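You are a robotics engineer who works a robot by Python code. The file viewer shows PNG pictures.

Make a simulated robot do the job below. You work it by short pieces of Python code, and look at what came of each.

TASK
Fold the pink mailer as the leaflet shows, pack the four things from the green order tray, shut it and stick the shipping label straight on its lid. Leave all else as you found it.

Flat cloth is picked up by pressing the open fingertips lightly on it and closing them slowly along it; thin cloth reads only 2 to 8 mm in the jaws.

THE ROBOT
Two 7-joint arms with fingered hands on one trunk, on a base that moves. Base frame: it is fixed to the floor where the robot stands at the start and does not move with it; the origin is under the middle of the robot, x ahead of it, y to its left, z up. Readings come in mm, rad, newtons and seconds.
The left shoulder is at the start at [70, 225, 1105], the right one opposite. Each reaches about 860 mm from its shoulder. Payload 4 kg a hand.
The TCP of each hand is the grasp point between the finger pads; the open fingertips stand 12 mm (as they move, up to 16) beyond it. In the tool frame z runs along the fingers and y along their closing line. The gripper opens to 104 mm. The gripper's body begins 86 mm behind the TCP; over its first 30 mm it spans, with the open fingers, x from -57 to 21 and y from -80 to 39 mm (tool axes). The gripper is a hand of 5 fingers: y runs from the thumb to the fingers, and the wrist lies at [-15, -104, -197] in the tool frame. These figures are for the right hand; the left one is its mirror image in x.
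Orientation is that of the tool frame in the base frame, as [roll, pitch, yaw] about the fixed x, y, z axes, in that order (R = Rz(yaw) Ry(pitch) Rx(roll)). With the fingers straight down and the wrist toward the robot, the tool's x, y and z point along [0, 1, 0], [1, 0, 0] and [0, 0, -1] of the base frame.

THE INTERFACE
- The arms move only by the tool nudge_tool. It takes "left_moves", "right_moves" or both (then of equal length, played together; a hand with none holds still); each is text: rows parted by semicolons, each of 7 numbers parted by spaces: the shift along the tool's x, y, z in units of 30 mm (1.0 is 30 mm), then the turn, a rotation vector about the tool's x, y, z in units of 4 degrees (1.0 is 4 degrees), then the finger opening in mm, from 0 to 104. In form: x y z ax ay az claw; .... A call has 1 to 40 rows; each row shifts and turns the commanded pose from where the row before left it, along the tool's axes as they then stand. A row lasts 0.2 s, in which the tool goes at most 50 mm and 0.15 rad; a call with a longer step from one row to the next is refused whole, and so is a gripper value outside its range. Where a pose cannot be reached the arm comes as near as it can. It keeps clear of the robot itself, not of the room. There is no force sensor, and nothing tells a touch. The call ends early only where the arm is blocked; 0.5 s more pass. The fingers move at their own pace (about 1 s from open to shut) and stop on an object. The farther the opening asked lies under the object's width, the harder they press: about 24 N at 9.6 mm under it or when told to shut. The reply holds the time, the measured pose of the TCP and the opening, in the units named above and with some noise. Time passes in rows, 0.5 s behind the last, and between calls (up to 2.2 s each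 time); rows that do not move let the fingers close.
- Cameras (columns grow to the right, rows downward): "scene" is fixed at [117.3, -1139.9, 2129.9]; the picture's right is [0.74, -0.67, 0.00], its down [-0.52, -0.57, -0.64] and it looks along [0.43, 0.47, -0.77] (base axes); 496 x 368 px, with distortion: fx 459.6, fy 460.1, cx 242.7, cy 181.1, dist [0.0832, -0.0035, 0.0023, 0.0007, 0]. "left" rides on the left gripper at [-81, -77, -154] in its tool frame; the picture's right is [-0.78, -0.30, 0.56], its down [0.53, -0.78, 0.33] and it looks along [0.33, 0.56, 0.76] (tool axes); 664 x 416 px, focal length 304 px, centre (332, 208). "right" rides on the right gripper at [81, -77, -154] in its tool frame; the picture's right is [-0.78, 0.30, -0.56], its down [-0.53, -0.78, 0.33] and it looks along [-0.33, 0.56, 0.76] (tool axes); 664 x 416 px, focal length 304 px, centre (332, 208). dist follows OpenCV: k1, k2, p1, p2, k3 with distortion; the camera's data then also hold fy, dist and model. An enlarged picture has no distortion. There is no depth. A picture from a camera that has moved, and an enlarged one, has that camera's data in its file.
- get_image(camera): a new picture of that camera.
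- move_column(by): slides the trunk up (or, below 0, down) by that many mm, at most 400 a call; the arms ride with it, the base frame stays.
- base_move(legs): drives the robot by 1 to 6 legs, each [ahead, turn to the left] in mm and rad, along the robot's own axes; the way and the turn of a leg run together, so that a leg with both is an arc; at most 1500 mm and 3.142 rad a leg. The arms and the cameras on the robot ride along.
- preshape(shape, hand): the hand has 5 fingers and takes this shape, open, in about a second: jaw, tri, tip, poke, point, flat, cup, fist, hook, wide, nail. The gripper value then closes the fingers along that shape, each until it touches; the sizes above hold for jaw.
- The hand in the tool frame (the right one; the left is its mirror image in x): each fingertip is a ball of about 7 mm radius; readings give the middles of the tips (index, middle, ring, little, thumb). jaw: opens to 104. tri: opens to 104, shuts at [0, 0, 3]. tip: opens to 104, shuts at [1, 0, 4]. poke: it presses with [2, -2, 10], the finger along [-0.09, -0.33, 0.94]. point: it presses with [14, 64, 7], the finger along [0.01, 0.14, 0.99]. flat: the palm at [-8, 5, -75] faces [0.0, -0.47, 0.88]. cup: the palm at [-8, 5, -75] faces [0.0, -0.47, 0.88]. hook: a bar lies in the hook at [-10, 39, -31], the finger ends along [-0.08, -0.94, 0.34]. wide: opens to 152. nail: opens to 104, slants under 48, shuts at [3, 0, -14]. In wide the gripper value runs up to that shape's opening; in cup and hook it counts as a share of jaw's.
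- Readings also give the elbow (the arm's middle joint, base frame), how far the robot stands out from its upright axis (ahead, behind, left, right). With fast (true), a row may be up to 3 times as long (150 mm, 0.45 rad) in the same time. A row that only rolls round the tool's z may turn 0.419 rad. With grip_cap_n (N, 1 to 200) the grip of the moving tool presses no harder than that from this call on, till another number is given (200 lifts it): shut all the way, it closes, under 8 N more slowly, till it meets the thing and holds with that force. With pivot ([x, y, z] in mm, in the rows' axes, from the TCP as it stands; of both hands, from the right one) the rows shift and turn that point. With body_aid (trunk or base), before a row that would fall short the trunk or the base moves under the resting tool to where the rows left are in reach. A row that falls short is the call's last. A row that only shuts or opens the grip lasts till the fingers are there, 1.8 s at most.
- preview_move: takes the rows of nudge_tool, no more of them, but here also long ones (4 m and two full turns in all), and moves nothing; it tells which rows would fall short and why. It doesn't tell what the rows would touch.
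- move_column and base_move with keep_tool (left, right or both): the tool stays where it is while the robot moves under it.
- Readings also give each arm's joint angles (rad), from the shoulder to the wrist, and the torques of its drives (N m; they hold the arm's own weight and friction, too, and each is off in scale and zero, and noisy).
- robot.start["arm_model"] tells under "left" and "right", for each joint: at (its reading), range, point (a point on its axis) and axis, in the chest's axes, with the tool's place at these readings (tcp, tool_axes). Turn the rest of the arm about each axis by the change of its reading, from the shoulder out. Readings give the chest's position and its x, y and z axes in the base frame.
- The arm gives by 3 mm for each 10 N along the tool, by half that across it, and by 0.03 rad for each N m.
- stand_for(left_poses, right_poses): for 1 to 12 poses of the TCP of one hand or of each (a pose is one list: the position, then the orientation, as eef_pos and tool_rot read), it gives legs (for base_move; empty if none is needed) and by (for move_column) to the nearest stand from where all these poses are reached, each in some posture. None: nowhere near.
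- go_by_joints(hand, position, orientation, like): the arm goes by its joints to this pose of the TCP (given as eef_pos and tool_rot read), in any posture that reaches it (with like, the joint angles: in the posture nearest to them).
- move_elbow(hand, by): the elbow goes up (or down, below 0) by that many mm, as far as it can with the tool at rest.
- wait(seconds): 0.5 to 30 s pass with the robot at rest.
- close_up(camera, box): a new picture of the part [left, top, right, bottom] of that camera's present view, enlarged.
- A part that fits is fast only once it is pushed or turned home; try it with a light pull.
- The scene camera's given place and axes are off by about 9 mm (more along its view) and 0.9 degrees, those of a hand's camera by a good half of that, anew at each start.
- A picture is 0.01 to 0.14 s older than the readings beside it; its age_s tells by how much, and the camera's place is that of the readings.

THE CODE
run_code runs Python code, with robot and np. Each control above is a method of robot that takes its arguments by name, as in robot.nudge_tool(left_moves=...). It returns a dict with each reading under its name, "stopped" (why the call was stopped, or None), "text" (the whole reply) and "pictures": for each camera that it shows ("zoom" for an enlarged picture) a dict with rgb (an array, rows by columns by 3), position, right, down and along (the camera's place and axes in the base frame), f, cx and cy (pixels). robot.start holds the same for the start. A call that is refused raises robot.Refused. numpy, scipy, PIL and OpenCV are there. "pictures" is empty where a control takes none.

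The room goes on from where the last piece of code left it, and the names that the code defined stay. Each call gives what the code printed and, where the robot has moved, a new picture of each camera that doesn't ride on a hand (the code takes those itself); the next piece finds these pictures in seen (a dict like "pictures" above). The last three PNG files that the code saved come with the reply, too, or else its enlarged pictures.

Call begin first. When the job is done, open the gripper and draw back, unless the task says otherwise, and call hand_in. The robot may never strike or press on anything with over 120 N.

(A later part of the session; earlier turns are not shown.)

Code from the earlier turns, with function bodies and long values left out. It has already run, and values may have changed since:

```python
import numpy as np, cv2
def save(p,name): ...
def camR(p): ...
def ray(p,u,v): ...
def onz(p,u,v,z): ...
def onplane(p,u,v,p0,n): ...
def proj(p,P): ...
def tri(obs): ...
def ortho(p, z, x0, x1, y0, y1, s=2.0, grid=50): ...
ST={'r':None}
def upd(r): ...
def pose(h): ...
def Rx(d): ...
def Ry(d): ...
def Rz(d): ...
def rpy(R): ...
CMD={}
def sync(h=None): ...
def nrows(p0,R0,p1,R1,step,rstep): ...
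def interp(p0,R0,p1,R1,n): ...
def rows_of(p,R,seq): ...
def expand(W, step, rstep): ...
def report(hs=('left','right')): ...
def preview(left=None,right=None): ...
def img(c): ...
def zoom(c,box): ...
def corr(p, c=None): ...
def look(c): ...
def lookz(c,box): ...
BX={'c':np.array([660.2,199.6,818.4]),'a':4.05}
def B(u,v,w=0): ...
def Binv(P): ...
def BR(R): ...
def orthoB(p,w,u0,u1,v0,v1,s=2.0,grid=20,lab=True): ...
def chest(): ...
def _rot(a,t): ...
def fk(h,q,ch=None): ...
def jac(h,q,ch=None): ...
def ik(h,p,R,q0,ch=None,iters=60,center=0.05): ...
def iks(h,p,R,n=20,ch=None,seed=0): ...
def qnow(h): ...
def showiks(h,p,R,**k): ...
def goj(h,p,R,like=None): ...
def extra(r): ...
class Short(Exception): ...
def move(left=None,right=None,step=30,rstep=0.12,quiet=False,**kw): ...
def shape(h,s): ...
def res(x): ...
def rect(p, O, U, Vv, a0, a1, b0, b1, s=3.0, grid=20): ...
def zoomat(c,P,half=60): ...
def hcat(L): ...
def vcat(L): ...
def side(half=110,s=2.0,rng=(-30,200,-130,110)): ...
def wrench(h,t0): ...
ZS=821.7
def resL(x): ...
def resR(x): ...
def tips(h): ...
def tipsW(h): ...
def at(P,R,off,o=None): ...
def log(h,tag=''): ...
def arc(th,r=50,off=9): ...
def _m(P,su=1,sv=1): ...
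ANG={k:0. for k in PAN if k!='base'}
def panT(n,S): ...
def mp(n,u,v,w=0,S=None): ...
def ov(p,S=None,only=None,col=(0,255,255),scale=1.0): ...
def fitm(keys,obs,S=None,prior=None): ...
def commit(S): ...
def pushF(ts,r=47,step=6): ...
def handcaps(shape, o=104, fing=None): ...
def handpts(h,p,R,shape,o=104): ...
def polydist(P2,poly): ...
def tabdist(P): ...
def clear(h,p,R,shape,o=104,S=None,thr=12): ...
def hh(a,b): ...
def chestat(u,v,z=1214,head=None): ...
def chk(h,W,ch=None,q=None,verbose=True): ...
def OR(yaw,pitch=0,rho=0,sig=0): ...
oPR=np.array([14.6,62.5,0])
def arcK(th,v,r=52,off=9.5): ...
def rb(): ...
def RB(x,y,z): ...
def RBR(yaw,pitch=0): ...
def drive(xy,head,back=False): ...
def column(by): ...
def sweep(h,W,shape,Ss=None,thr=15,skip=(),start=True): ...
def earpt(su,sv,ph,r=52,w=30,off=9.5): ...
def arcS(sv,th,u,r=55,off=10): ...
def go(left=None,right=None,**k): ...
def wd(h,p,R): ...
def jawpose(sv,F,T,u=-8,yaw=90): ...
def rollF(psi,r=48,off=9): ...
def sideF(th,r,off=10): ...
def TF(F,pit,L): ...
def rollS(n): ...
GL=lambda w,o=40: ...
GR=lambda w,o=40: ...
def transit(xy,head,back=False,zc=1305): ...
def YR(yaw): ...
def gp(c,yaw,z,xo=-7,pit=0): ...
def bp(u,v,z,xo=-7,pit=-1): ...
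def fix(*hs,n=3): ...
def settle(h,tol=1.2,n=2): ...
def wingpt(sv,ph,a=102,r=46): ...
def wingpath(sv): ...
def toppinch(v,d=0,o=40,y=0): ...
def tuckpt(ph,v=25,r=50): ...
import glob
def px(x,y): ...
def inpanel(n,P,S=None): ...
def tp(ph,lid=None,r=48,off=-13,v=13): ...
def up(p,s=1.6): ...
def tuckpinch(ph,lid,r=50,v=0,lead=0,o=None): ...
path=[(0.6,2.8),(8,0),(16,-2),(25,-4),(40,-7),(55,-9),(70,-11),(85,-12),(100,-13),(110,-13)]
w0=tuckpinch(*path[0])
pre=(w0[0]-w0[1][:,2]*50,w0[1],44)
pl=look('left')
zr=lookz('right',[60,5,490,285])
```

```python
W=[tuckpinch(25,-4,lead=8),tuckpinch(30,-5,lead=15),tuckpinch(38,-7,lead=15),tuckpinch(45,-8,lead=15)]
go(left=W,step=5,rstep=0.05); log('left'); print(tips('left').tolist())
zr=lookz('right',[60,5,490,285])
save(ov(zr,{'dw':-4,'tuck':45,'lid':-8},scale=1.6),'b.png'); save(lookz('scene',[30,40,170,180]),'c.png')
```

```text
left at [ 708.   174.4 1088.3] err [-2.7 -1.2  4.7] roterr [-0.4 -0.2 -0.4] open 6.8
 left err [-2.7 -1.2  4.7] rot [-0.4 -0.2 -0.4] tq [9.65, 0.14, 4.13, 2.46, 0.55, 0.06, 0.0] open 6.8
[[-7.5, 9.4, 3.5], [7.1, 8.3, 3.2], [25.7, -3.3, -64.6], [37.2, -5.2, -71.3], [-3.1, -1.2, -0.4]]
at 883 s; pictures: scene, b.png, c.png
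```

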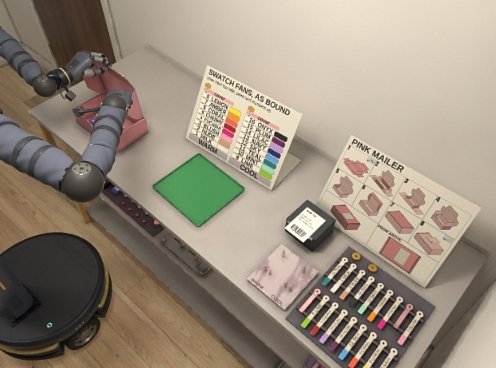

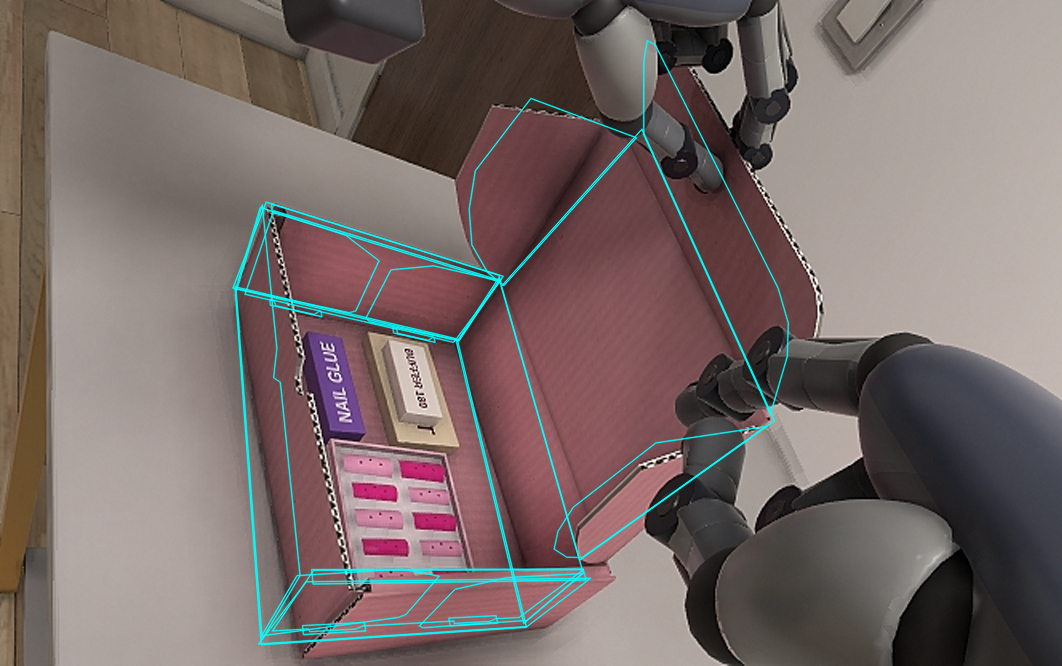

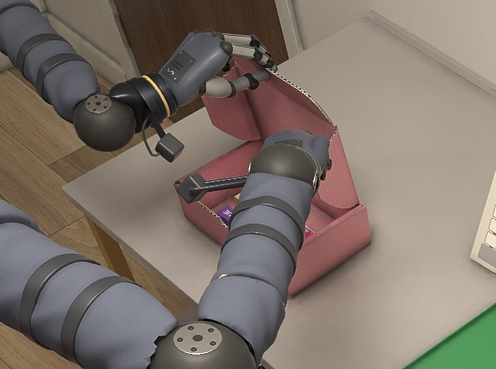

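```python
obs=[(zr,'F',(-149.5,118,-1.5),px(268,210)),(zr,'F',(-149.5,-118,-1.5),px(353,590)),(zr,'base',(-78,-122.5,-1.5),px(303,657)),(zr,'base',(76,112.5,0),px(455,343)),(zr,'lid',(299,109.5,0),px(620,135)),
 (zr,'wL',(272,173.5,0),px(493,106)),(zr,'wL',(215,173.5,0),px(456,180)),(zr,'wR',(272,-173.5,-1.5),px(640,466)),(zr,'tuck',(366,-85,-1.5),px(820,295)),(zr,'lid',(150,109.5,0),px(503,290)),(zr,'lid',(150,-109.5,0),px(603,560)),(zr,'lid',(299,-109.5,0),px(772,420))]
S=fitm(['du','dv','da','pitch','roll','lid','tuck'],obs,{'dw':-4,'tuck':30},{'roll':3})
S['dw']=-4
save(ov(zr,S,scale=1.6),'b.png')
print([inpanel('tuck',t,{**S,'dw':0}) for t in tipsW('left')])
pl=look('left'); save(ov(pl,S,scale=1.6),'a.png')
```

```text
{'du': 8.0, 'dv': -2.8, 'da': 4.5, 'pitch': 3.6, 'roll': 0.6, 'lid': 3.5, 'tuck': 16.8} res mm [ 1.6 -0.1  0.3 -0.2 -1.4  1.1 -1.4  2.8 -1.9 -9.8  4.8  1.6  1.1  3.6  3.4  1.7 -0.  -2.  -0.7 -1.3 -2.  -0.1 -2.9  2.1]
[array([358.5,  -7.4,   1. ]), array([357.5,   7.3,   1. ]), array([405. ,  31.5,  48.2]), array([408.8,  43.6,  52.8]), array([355.3,  -2.3,  11.5])]
at 883 s; pictures: b.png, a.png
```

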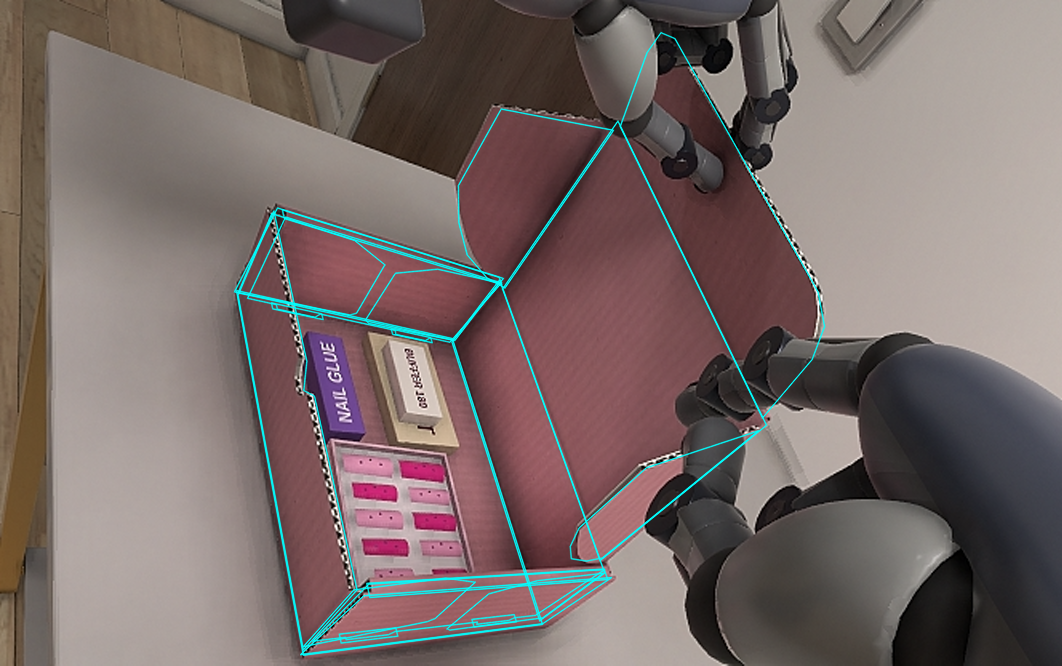

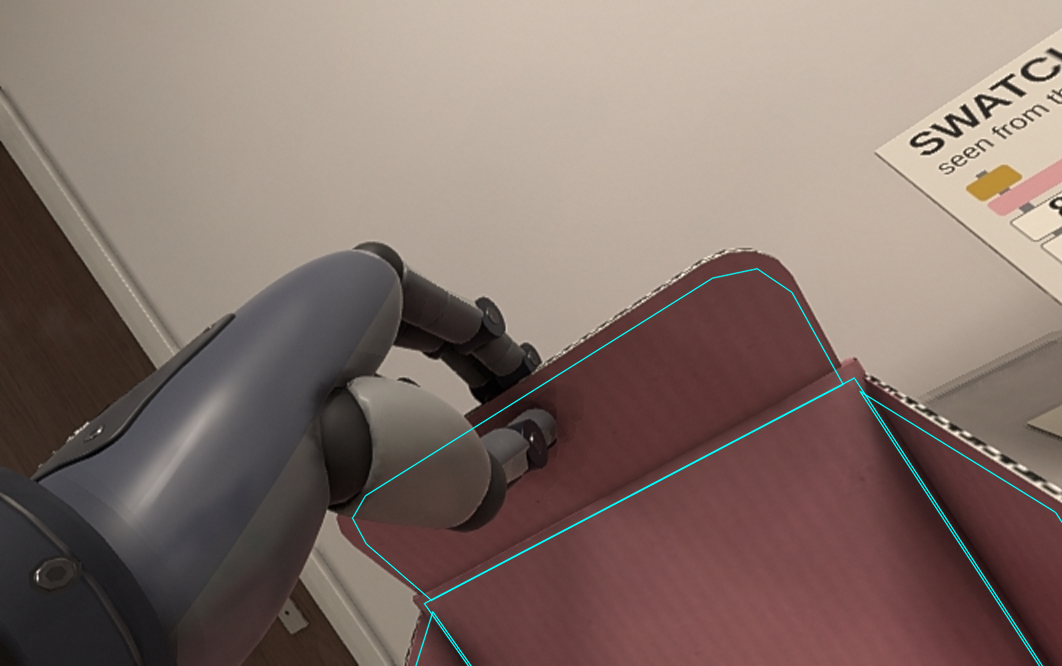

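```python
obs3=[o for o in obs if not(o[1]=='lid' and o[2]==(299,109.5,0))]+[(pl,'lid',(299,-109.5,0),px(855,362)),(pl,'lid',(299,109.5,0),px(415,596)),(pl,'tuck',(360,-99,0),px(783,262))]
S=fitm(['du','dv','da','dw','pitch','roll','lid','tuck'],obs3,{'dw':-3,'tuck':30},{'roll':3,'dw':3})
save(ov(zr,S,scale=1.6),'b.png'); save(ov(pl,S,scale=1.6),'a.png')
print([inpanel('tuck',t,S) for t in tipsW('left')])
```

```text
{'du': 7.3, 'dv': -5.1, 'da': 4.7, 'dw': -0.1, 'pitch': 2.9, 'roll': 0.9, 'lid': 4.2, 'tuck': 21.5} res mm [ 0.6 -1.6  0.3  1.7 -0.7  2.8  0.5  0.5  3.  -1.9  0.3  1.2  3.1  2.8 -3.6 -2.9  0.9 -3.8  0.2  0.1 -1.6  2.   2.5  2.3  1.3  2.2 -4.6 -1.3]
[array([355.5,  -3.9,  -9.9]), array([354.4,  10.7,  -9.8]), array([406.5,  35.4,  32.1]), array([410.7,  47.5,  36.2]), array([353.4,   1.2,   0.9])]
at 883 s; pictures: b.png, a.png
```

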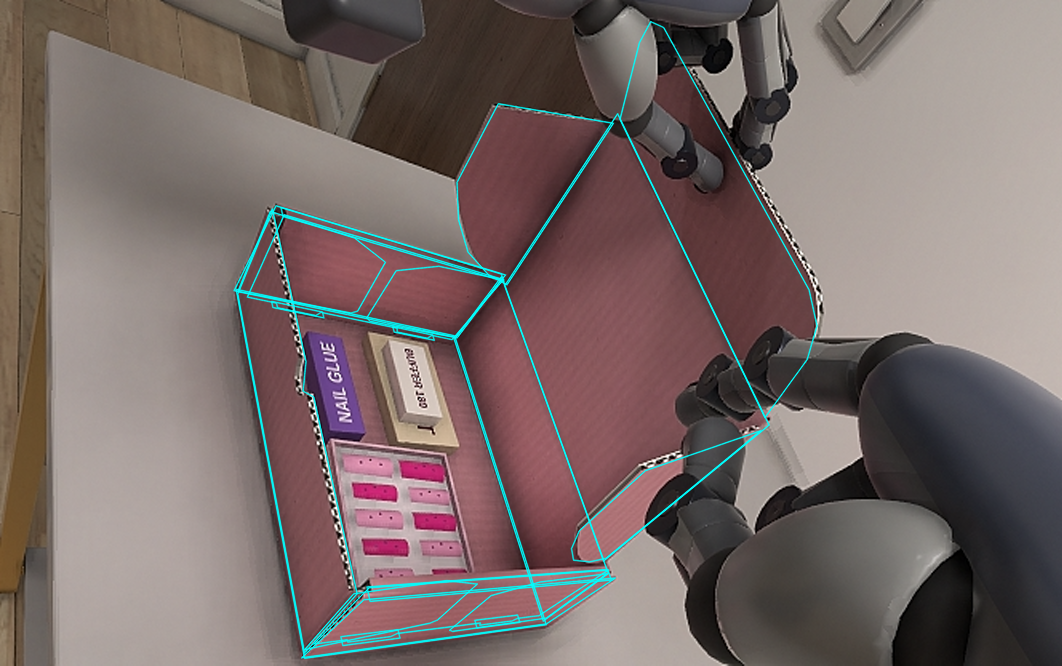

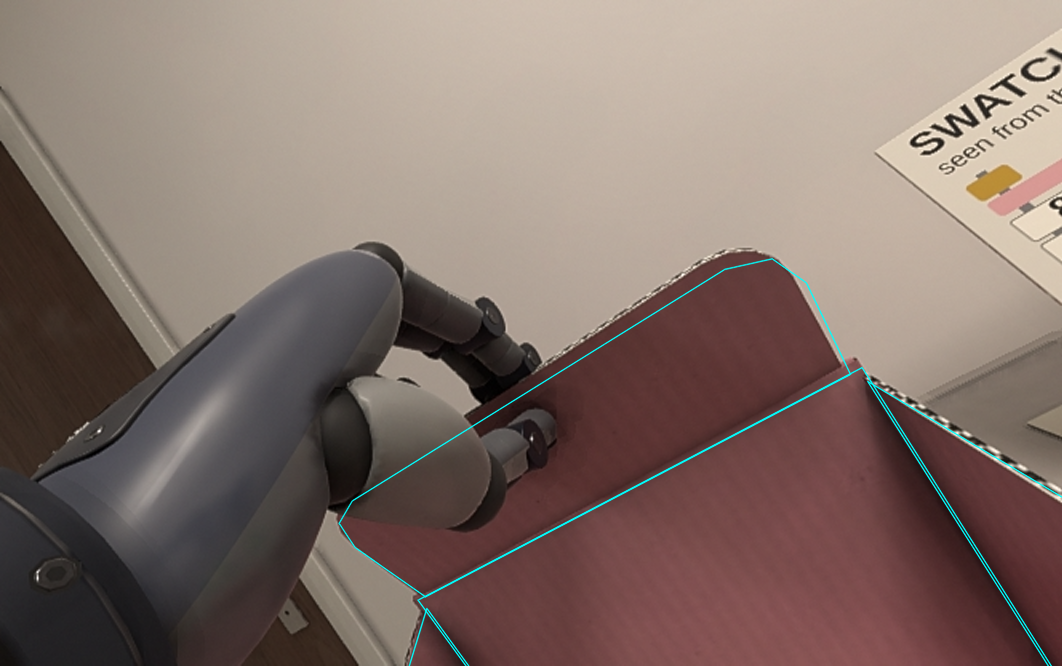

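```python
Sp=dict(S); Sf={k:S[k] for k in ('du','dv','da')}
Sf['du']-=1
RH=OR(70,-35)
P0=mp('sR',-52,-198,0,Sf); P1=mp('sR',-52,-198,0,Sp); print(Binv(P0),Binv(P1))
top=np.array([P0[0],P0[1]+1.5,ZS+73+2.5+7.5])
WR=[at(top+np.array([-20,-60,90]),RH,oPR),at(top+np.array([0,0,25]),RH,oPR),at(top,RH,oPR)]
pL,RL=pose('left')
for w in WR: print(clear('right',w[0],w[1],'point',0,Sp),'|',hh((pL,RL,'jaw',3),(w[0],w[1],'point',0)),wd('right',w[0],w[1]))
for ph,ld,le in [(60,-5,0),(80,-7,-5),(102,-8,-20)]:
    w=tuckpinch(ph,ld,lead=le); print(ph,hh((w[0],w[1],'jaw',3),(WR[-1][0],WR[-1][1],'point',0)),clear('left',w[0],w[1],'jaw',3,{**Sf,'tuck':ph,'lid':ld}))
print(preview(right=WR))
```

```text
[ -35.8 -127.7   72.1] [ -31.1 -128.5   72.6]
 | cam-f0_1:136 443.83221273207084
 | cam-palm:155 477.80514421169244
sR/f0_2:1 iR/f0_2:1 oR/f0_2:3 eFR/f0_2:4 sR/f0_1:11 oR/f0_1:11 iR/f0_1:12 | cam-palm:175 494.30883355749575
60 cam-palm:161 tuck/f0_2:-3 tuck/f1_2:-2 tuck/f2_2:-1
80 cam-f0_0:126 tuck/f0_2:-1 tuck/f1_2:-0 tuck/f2_2:0
102 cam-f0_0:102 tuck/th2:-2 tuck/f1_2:1 tuck/f0_2:1
every row is in reach
right fingertips at the last pose, as now bent (base frame): [[622.0, 45.0, 905.0], [616.0, -47.0, 913.0], [628.0, -57.0, 915.0], [639.0, -63.0, 919.0], [605.0, 7.0, 909.0]]
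at 883 s; pictures: scene
```

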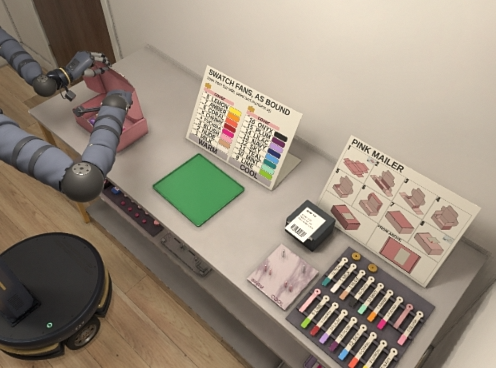

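```python
move(right=WR[:2],step=25); settle('right')
pr=look('right'); im=ov(pr,Sp,scale=1.6)
for P,c in ((tipsW('right')[0],(0,255,0)),(top-np.array([0,0,5]),(255,255,0))):
    u,v=proj(pr,P); cv2.circle(im,(int(u*1.6),int(v*1.6)),3,c,-1)
save(im,'b.png'); save(lookz('scene',[50,70,170,180]),'c.png')
```

```text
right at [616.5  -7.4 895.7] err [-1.1 -1.3  1.8] roterr [ 0.2 -0.2  0. ] open 95.8
settled right [ 0.7 -0.5 -1.5]
at 889 s; pictures: scene, b.png, c.png
```

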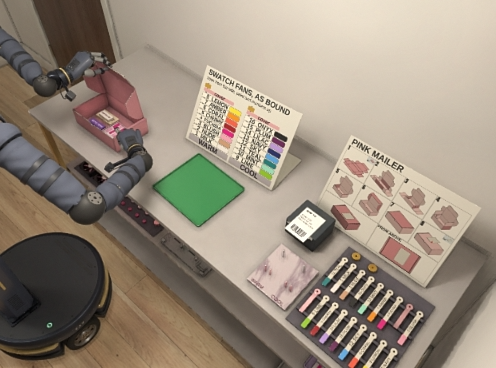

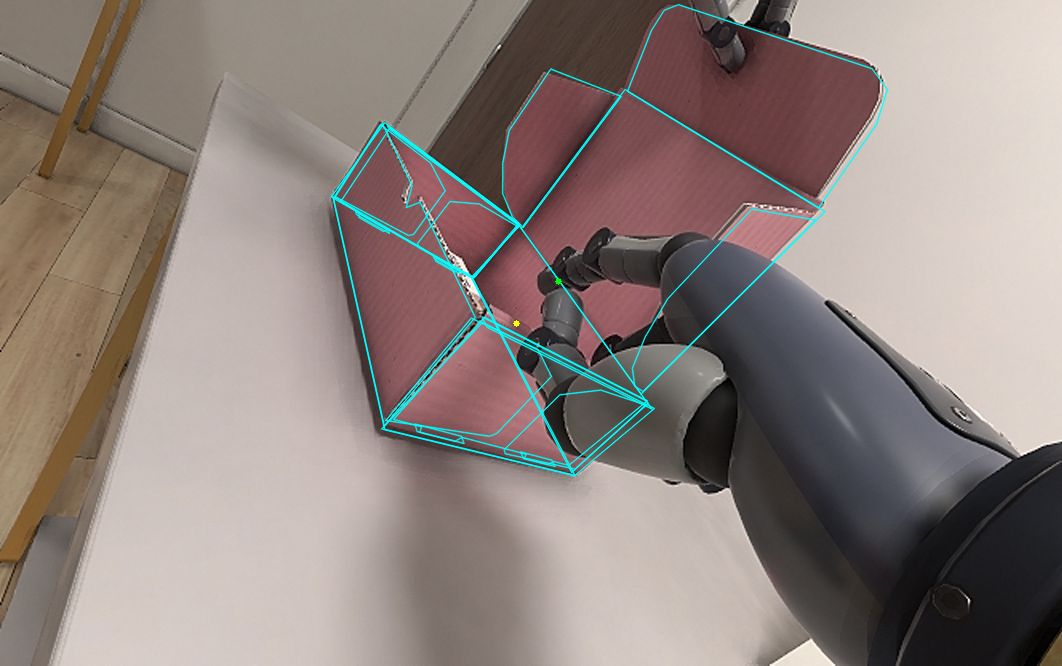

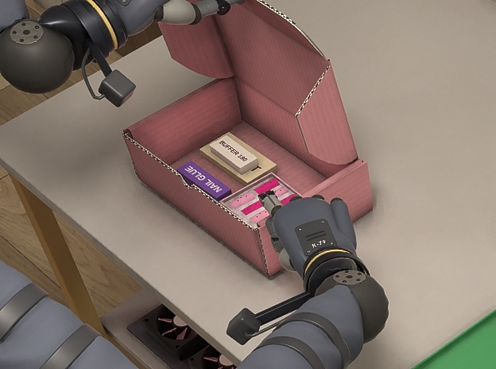

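```python
move(right=[at(top+np.array([0,0,1]),RH,oPR)],step=5); log('right'); log('left')
def tpin(ph,lid,tilt,r=52,v=0):
    S={**Sf,'tuck':ph,'lid':lid}; P=mp('tuck',299+r,v,-1.5,S); R=OR(0,-tilt); return (P-R[:,2]*3.5,R,None)
print(Binv(CMD['left'][0]),[Binv(tpin(*a)[0]) for a in [(45,-4,54),(60,-5,60),(75,-6,72),(90,-6,82),(102,-6,88)]])
go(left=[tpin(45,-4,54),tpin(52,-4.5,56),tpin(60,-5,60)],step=4,rstep=0.05); log('left'); log('right')
pr=look('right'); pl=look('left'); S1={**Sf,'tuck':60,'lid':-5,'dw':-3}
save(ov(pl,S1,scale=1.6),'a.png'); save(ov(pr,S1,scale=1.6),'b.png'); save(lookz('scene',[50,40,170,180]),'c.png')
```

```text
right at [618.9  -5.5 868.5] err [ 1.3  0.6 -1.4] roterr [ 0.3 -0.3  0. ] open 0.0
 right err [ 1.3  0.6 -1.4] rot [ 0.3 -0.3  0. ] tq [6.22, 10.64, 4.84, 3.34, 0.54, -0.21, -0.14] open 0.0
 left err [-4.5 -1.8  4. ] rot [-0.2 -0.2 -0.3] tq [10.35, 0.85, 4.55, 2.67, 0.86, -0.21, -0.11] open 7.0
[ 58.1  -0.  261.9] [array([ 49.9,  -1.3, 261.9]), array([ 43.9,  -1.8, 252. ]), array([ 40.4,  -2. , 239.8]), array([ 37.3,  -2.3, 226. ]), array([ 37.4,  -2.3, 214.8])]
left at [ 693.6  171.6 1080.6] err [-2.9 -1.9  6.9] roterr [ 0.  -0.5 -0.3] open 8.1
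 left err [-2.9 -1.9  6.9] rot [ 0.  -0.5 -0.3] tq [9.15, 0.21, 2.78, 2.65, 1.18, 0.43, 0.01] open 8.1
 right err [ 1.6  1.  -1.8] rot [ 0.2 -0.2 -0. ] tq [6.51, 10.81, 4.86, 3.82, 0.61, -0.29, -0.05] open 0.0
at 893 s; pictures: scene, a.png, b.png, c.png
```

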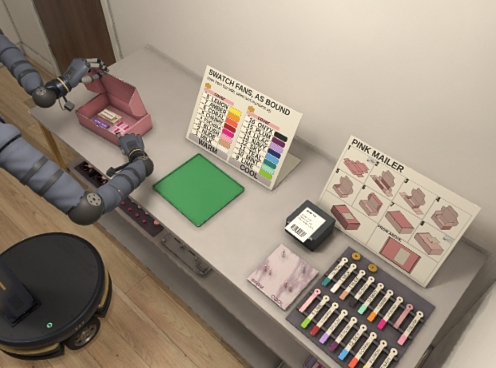

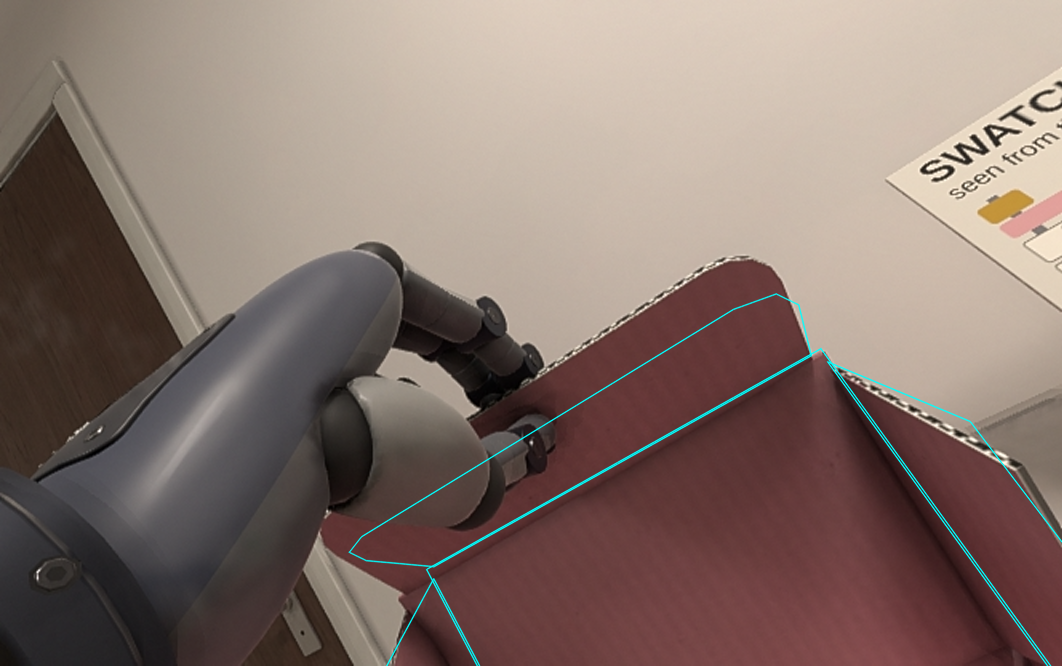

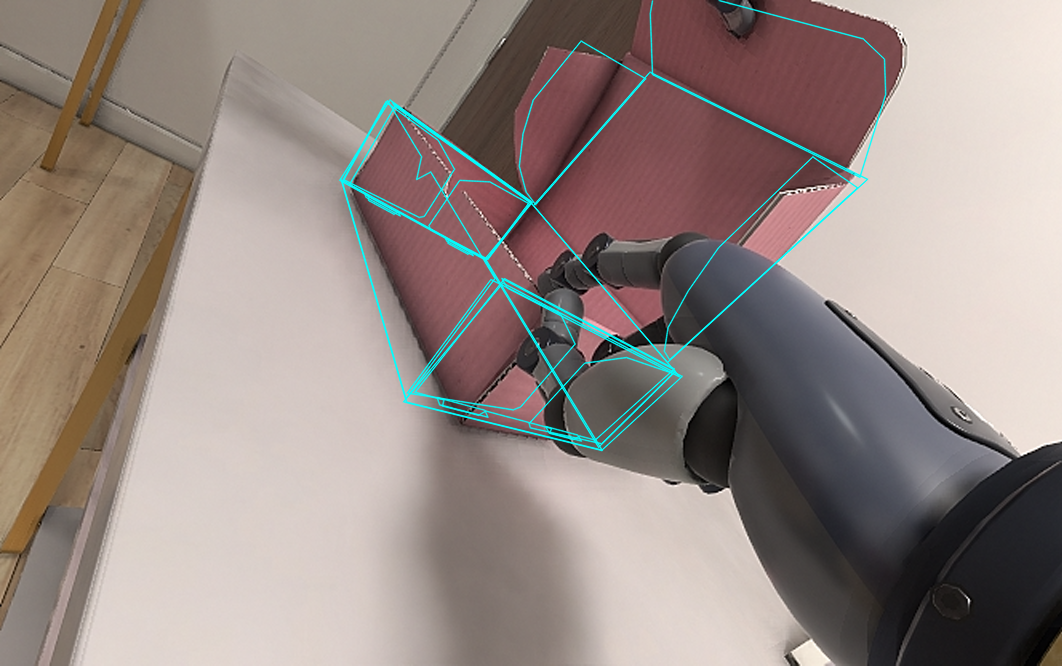

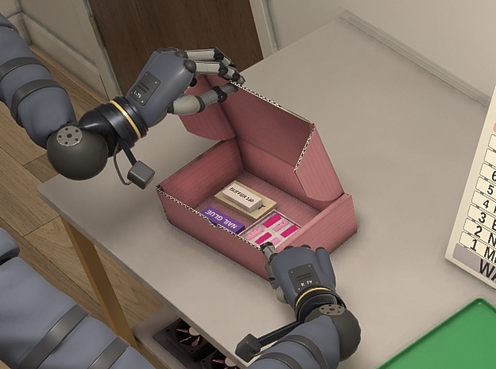

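```python
obs=[(pr,'F',(-149.5,118,-1.5),px(398,106)),(pr,'base',(-78,-122.5,-1.5),px(462,425)),(pr,'base',(-78,122.5,-1.5),px(352,186)),(pr,'base',(76,112.5,0),px(487,260)),(pr,'lid',(299,109.5,0),px(626,53)),
 (pr,'wL',(272,173.5,0),px(549,48)),(pr,'wL',(215,173.5,0),px(515,110)),(pr,'wR',(272,-173.5,-1.5),px(780,192)),(pr,'lid',(150,109.5,0),px(532,205)),(pr,'lid',(299,-109.5,0),px(853,175)),(pr,'tuck',(360,-99,-1.5),px(903,42)),
 (pl,'lid',(299,-109.5,0),px(822,352)),(pl,'lid',(299,109.5,0),px(400,597)),(pl,'tuck',(360,-99,0),px(768,266)),(pl,'wR',(272,-173.5,0),px(1015,468))]
S=fitm(['du','dv','da','dw','pitch','lid','tuck'],obs,{'dw':-3,'tuck':30},{'roll':3,'dw':3,'pitch':5})
save(ov(pr,S,scale=1.6),'b.png'); save(ov(pl,S,scale=1.6),'a.png')
print([inpanel('tuck',t,S) for t in tipsW('left')], inpanel('base',tipsW('right')[0],S), inpanel('base',pose('left')[0],S))
```

```text
{'du': 22.7, 'dv': -5.4, 'da': 9.9, 'dw': -1.8, 'pitch': 1.4, 'lid': 10.1, 'tuck': 32.6} res mm [ 1.1 -0.3 -1.   0.5 -3.  -1.1  2.4  3.   2.1 -1.   1.8 -4.8 -0.   1.9  4.8 -0.7  4.   2.5  1.1 -0.9 -0.3  1.3  0.4  3.9 -1.1  5.4 -2.3  2.   0.1  1.5]
[array([353.3, -10. , -17.1]), array([351.7,   7.8, -15.9]), array([409.5,  34.2,  11.4]), array([413.9,  46.7,  13.7]), array([351.5,  -1.5,  -4. ])] [ -77.5 -109.4   82.3] [ 11.9  -1.4 261.1]
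at 893 s; pictures: b.png, a.png
```

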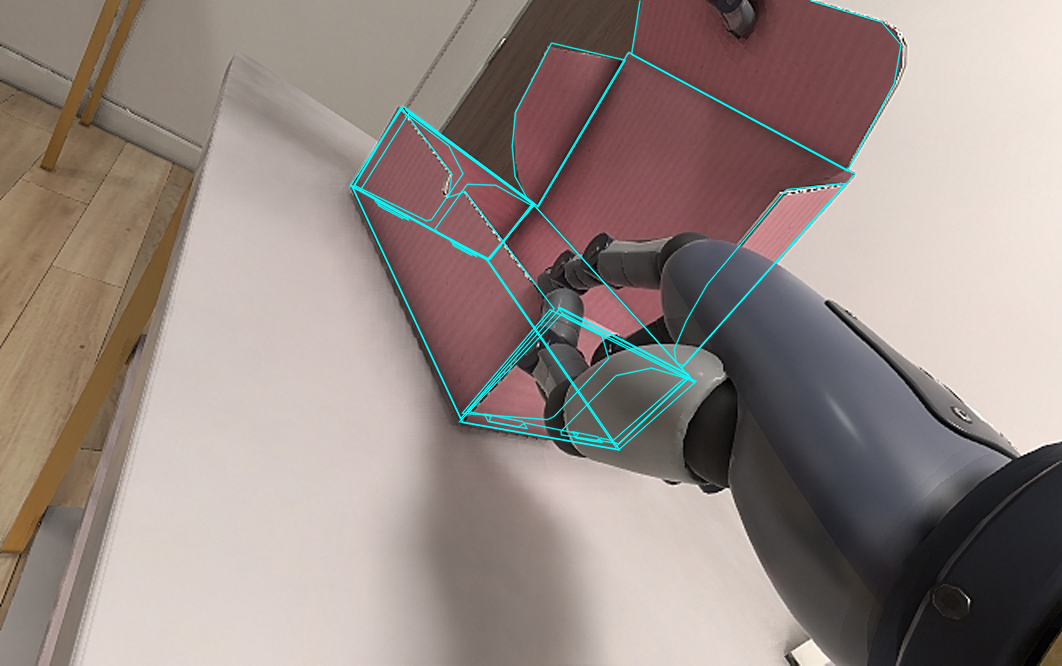

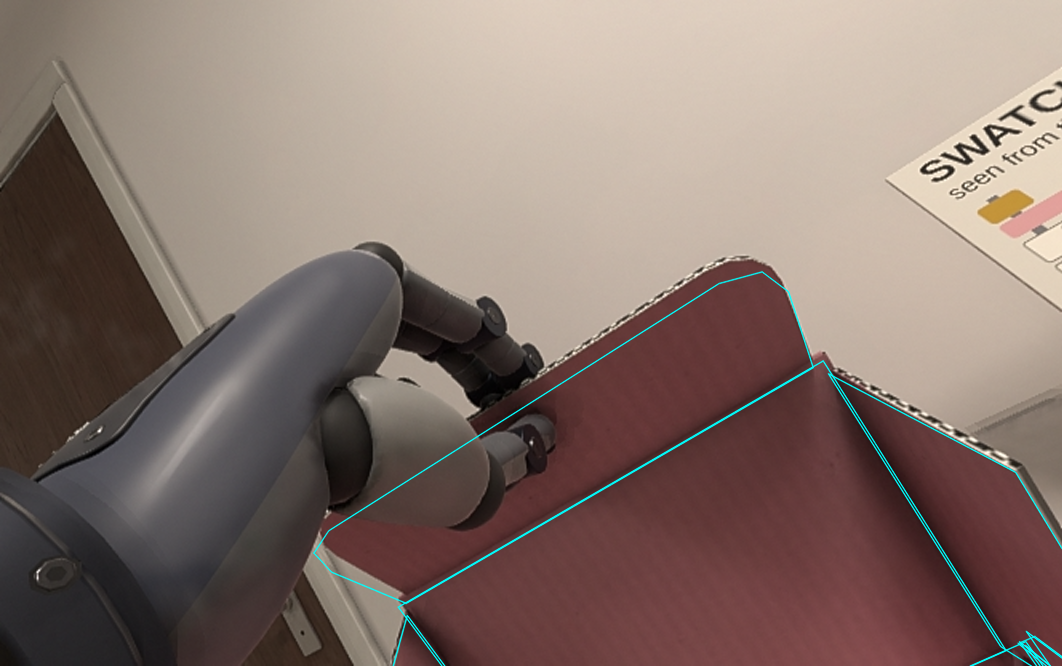

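```python
move(right=[(CMD['right'][0]+np.array([-15,-30,50]),None,None)],step=15)
Sf={k:S[k] for k in ('du','dv','da')}
W=[tpin(22,9,45),tpin(12,7,30),tpin(8,6,20)]
print([Binv(w[0]) for w in W],Binv(pose('left')[0]))
go(left=W,step=4,rstep=0.06); log('left')
move(left=[(None,None,o) for o in (10,20,30,44)],quiet=True)
move(left=[(CMD['left'][0]-CMD['left'][1][:,2]*55,None,44)],step=12)
commit({**Sf,'lid':6,'tuck':6})
go(right=[(B(-60,-215,250),OR(45,-15),None)],left=[(B(-60,215,300),OR(-60,-15),44)],step=30)
zl=lookz('left',[230,30,660,300]); zr=lookz('right',[60,5,490,285])
save(ov(zl,{'dw':-4},scale=1.6),'a.png'); save(ov(zr,{'dw':-4},scale=1.6),'b.png')
```

```text
right at [602.7 -35.4 920.2] err [0.1 0.7 0.3] roterr [ 0.2 -0.2 -0.2] open 0.0
[array([ 40.1,  -1.9, 265.4]), array([ 55.5,   0.6, 271.5]), array([ 62.9,   1.8, 273.5])] [ 41.1  -2.1 256.1]
left at [ 715.6  178.1 1093.5] err [ 0.2  0.5 -1.7] roterr [-0.1 -0.1  0.1] open 7.6
 left err [ 0.2  0.5 -1.7] rot [-0.1 -0.1  0.1] tq [15.49, -1.67, 8.01, 4.02, -0.96, 0.38, 0.02] open 7.6
left at [ 696.3  177.6 1145.1] err [-0.3  0.5 -1.8] roterr [-0.  -0.3 -0. ] open 44.3
left at [ 573.9  368.8 1122.5] err [-0.4  0.5  0.8] roterr [ 0.2 -0.2  0.1] open 44.3
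right at [ 659.   -52.9 1071.2] err [ 0.1  0.4 -0.5] roterr [-0.  -0.3 -0.1] open 0.0
at 904 s; pictures: scene, a.png, b.png
```

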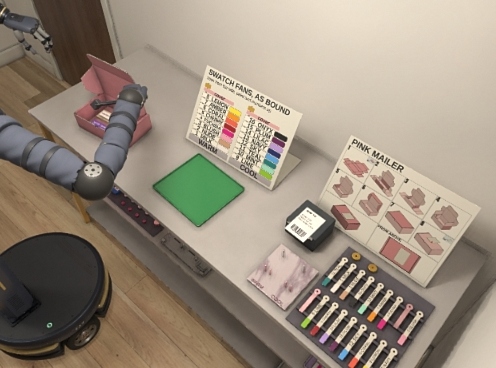

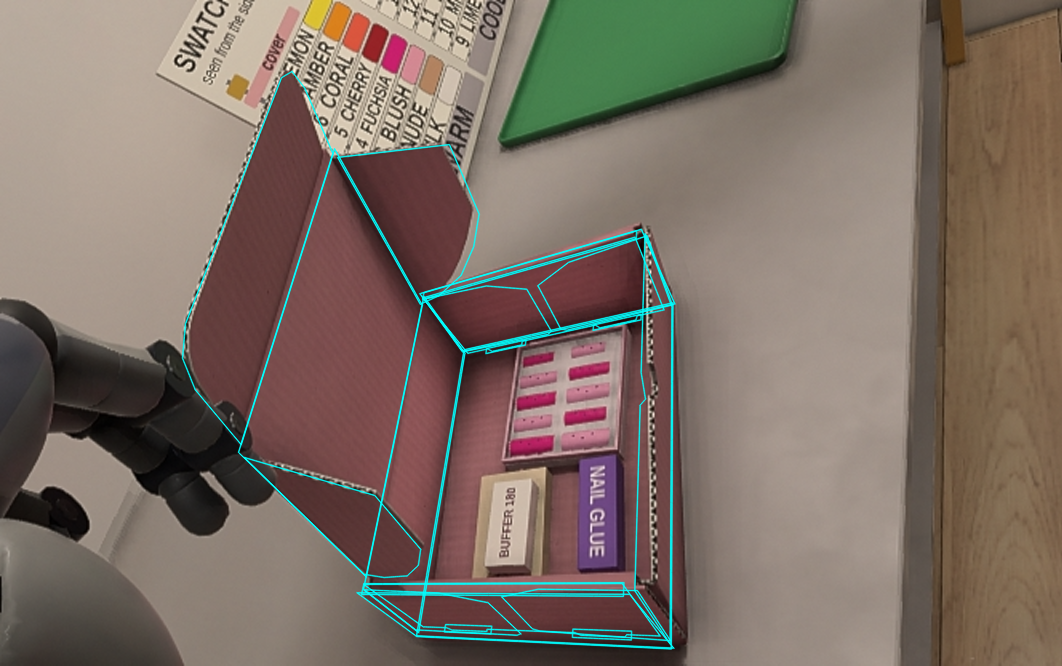

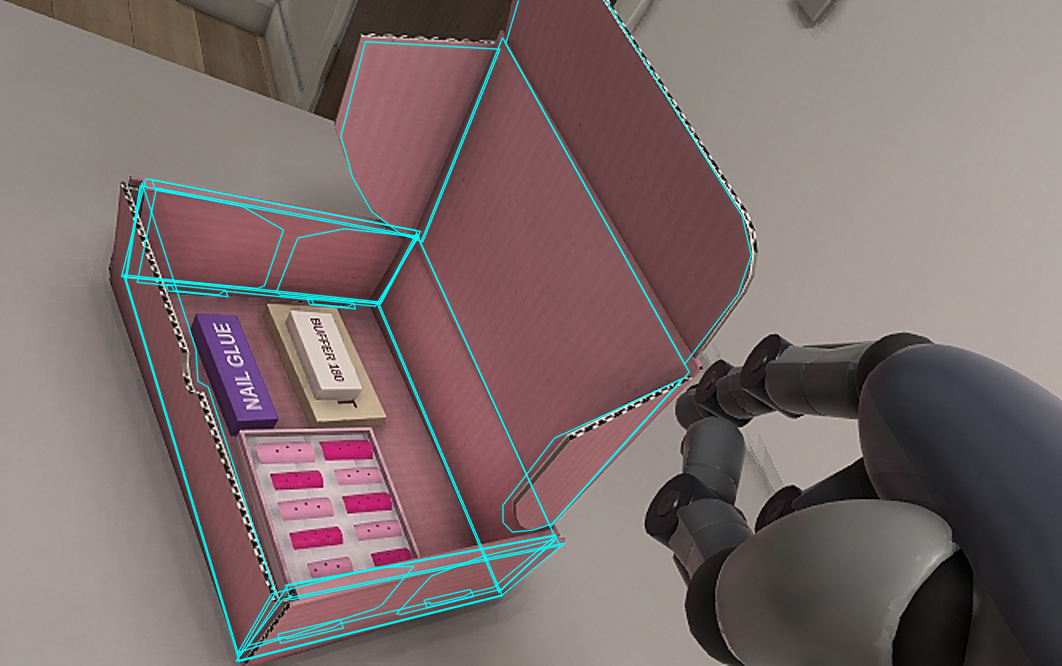

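```python
obs=[(zl,'lid',(299,109.5,0),px(243,453)),(zl,'lid',(299,-109.5,0),px(330,150)),(zl,'base',(76,-112.5,0),px(465,350)),(zl,'F',(-149.5,-118,-1.5),px(645,227)),(zl,'F',(-149.5,118,-1.5),px(654,582)),
 (zl,'base',(-78,122.5,-1.5),px(684,642)),(zl,'wL',(272,173.5,-1.5),px(380,493)),(zl,'wR',(272,-173.5,0),px(445,146)),(zl,'wR',(215,-173.5,0),px(474,212)),(zl,'tuck',(366,85,-1.5),px(185,335)),(zl,'lid',(150,-109.5,0),px(423,301)),
 (zr,'lid',(299,109.5,0),px(502,35)),(zr,'base',(76,112.5,0),px(378,301)),(zr,'F',(-149.5,118,-1.5),px(124,184)),(zr,'F',(-149.5,-118,-1.5),px(281,600)),(zr,'base',(-78,-122.5,-1.5),px(246,662)),
 (zr,'wL',(272,173.5,0),px(361,37)),(zr,'wL',(215,173.5,0),px(336,128)),(zr,'wR',(272,-173.5,-1.5),px(568,436)),(zr,'tuck',(366,-85,-1.5),px(752,230)),(zr,'lid',(150,109.5,0),px(420,238))]
S=fitm(['du','dv','da','dw','lid','tuck','wL','wR','F','K'],obs,None,{'K':3})
commit(S); print(BX,ANG)
import inspect
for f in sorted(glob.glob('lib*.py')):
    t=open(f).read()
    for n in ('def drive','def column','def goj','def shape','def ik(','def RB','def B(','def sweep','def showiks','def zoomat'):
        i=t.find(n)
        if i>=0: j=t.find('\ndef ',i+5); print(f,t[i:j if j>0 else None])
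print({k:v for k,v in ST['r'].items() if k not in('text','pictures')})
```

```text
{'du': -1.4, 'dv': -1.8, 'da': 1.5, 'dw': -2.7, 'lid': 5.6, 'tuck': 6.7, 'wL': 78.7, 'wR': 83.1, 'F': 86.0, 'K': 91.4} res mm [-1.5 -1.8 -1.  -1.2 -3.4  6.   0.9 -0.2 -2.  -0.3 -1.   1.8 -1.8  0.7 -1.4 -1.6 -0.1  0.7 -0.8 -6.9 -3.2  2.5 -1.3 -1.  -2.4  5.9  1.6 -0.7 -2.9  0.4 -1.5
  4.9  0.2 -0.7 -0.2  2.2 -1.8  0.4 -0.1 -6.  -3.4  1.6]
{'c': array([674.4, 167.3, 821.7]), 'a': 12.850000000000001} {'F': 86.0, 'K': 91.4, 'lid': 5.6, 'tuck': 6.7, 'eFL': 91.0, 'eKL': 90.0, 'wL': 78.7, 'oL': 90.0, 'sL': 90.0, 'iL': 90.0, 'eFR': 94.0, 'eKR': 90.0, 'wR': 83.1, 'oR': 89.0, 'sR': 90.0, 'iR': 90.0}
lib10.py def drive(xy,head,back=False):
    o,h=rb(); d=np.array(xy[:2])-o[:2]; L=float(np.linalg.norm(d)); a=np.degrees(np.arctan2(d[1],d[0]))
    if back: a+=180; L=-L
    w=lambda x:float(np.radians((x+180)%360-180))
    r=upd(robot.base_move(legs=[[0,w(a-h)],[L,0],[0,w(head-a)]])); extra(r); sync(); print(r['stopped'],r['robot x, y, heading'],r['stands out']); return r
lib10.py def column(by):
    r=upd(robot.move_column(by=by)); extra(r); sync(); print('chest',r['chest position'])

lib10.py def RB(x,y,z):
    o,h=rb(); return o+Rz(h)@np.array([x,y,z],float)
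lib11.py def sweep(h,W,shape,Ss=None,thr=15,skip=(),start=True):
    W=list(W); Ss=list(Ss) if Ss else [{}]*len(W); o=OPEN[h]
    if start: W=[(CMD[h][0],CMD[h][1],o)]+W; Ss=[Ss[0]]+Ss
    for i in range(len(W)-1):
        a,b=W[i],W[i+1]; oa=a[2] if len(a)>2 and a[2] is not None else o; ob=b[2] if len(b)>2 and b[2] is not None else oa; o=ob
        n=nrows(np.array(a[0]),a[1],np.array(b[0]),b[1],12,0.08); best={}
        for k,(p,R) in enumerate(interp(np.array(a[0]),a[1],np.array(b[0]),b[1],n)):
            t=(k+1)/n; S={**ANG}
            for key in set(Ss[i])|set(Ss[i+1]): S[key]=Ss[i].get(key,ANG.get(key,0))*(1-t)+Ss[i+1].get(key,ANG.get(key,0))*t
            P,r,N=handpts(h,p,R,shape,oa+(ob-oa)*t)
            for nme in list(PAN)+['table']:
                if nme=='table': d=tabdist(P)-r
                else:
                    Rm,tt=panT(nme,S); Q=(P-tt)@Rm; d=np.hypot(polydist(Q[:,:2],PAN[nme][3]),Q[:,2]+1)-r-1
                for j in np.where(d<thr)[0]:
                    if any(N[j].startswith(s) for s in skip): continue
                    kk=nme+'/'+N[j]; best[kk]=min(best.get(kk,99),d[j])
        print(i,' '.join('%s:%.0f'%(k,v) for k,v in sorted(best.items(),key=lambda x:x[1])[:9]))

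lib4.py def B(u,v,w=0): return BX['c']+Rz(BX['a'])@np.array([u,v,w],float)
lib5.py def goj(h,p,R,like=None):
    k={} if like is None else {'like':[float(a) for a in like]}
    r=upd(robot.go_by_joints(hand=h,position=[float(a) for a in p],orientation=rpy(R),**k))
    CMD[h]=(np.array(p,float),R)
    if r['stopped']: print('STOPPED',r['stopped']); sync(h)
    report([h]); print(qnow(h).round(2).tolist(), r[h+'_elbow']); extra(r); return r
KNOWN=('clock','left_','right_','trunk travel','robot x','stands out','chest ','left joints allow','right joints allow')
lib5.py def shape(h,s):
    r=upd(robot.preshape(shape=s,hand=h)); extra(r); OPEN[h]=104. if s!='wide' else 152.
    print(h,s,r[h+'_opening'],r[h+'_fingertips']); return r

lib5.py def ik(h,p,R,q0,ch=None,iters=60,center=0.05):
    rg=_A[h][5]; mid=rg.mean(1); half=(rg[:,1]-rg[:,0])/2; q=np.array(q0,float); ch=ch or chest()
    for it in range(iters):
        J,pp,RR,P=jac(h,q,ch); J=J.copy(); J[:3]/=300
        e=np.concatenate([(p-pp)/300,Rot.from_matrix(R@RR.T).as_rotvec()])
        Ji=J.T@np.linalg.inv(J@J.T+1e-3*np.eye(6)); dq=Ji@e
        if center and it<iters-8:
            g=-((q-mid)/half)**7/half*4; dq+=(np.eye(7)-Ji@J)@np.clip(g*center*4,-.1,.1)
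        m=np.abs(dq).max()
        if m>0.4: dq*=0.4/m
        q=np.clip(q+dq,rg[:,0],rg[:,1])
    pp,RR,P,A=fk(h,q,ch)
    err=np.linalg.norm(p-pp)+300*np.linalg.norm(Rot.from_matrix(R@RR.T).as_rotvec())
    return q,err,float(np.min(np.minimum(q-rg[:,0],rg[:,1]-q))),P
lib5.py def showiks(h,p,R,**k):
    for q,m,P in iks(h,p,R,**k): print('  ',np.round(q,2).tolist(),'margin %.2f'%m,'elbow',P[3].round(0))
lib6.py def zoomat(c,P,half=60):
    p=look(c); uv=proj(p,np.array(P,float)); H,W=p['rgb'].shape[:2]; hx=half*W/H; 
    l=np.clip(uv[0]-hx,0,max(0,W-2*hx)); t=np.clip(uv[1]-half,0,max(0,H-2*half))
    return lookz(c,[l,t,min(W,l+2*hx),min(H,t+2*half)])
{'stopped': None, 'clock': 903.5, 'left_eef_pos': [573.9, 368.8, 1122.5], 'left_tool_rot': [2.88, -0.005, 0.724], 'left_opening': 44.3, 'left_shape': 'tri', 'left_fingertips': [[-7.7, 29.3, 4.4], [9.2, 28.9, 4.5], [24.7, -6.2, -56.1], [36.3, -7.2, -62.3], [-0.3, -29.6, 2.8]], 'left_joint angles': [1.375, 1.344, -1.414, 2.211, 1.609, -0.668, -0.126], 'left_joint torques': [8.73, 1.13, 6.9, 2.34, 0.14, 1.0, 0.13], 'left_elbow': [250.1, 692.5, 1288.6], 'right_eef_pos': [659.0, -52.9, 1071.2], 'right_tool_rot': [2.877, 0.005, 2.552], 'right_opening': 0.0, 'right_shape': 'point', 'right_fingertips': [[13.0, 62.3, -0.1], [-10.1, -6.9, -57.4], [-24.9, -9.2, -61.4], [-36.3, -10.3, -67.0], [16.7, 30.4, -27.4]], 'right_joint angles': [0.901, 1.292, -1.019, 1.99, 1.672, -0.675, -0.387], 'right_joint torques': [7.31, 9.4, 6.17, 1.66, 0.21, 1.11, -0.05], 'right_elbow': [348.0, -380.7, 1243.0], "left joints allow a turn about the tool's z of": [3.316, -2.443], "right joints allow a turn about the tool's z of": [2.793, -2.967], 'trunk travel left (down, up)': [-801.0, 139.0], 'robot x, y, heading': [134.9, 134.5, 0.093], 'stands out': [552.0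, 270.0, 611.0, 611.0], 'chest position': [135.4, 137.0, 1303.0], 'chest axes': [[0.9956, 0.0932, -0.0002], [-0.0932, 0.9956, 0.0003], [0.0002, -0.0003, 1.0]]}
at 904 s; pictures: none, as the robot has not moved
```

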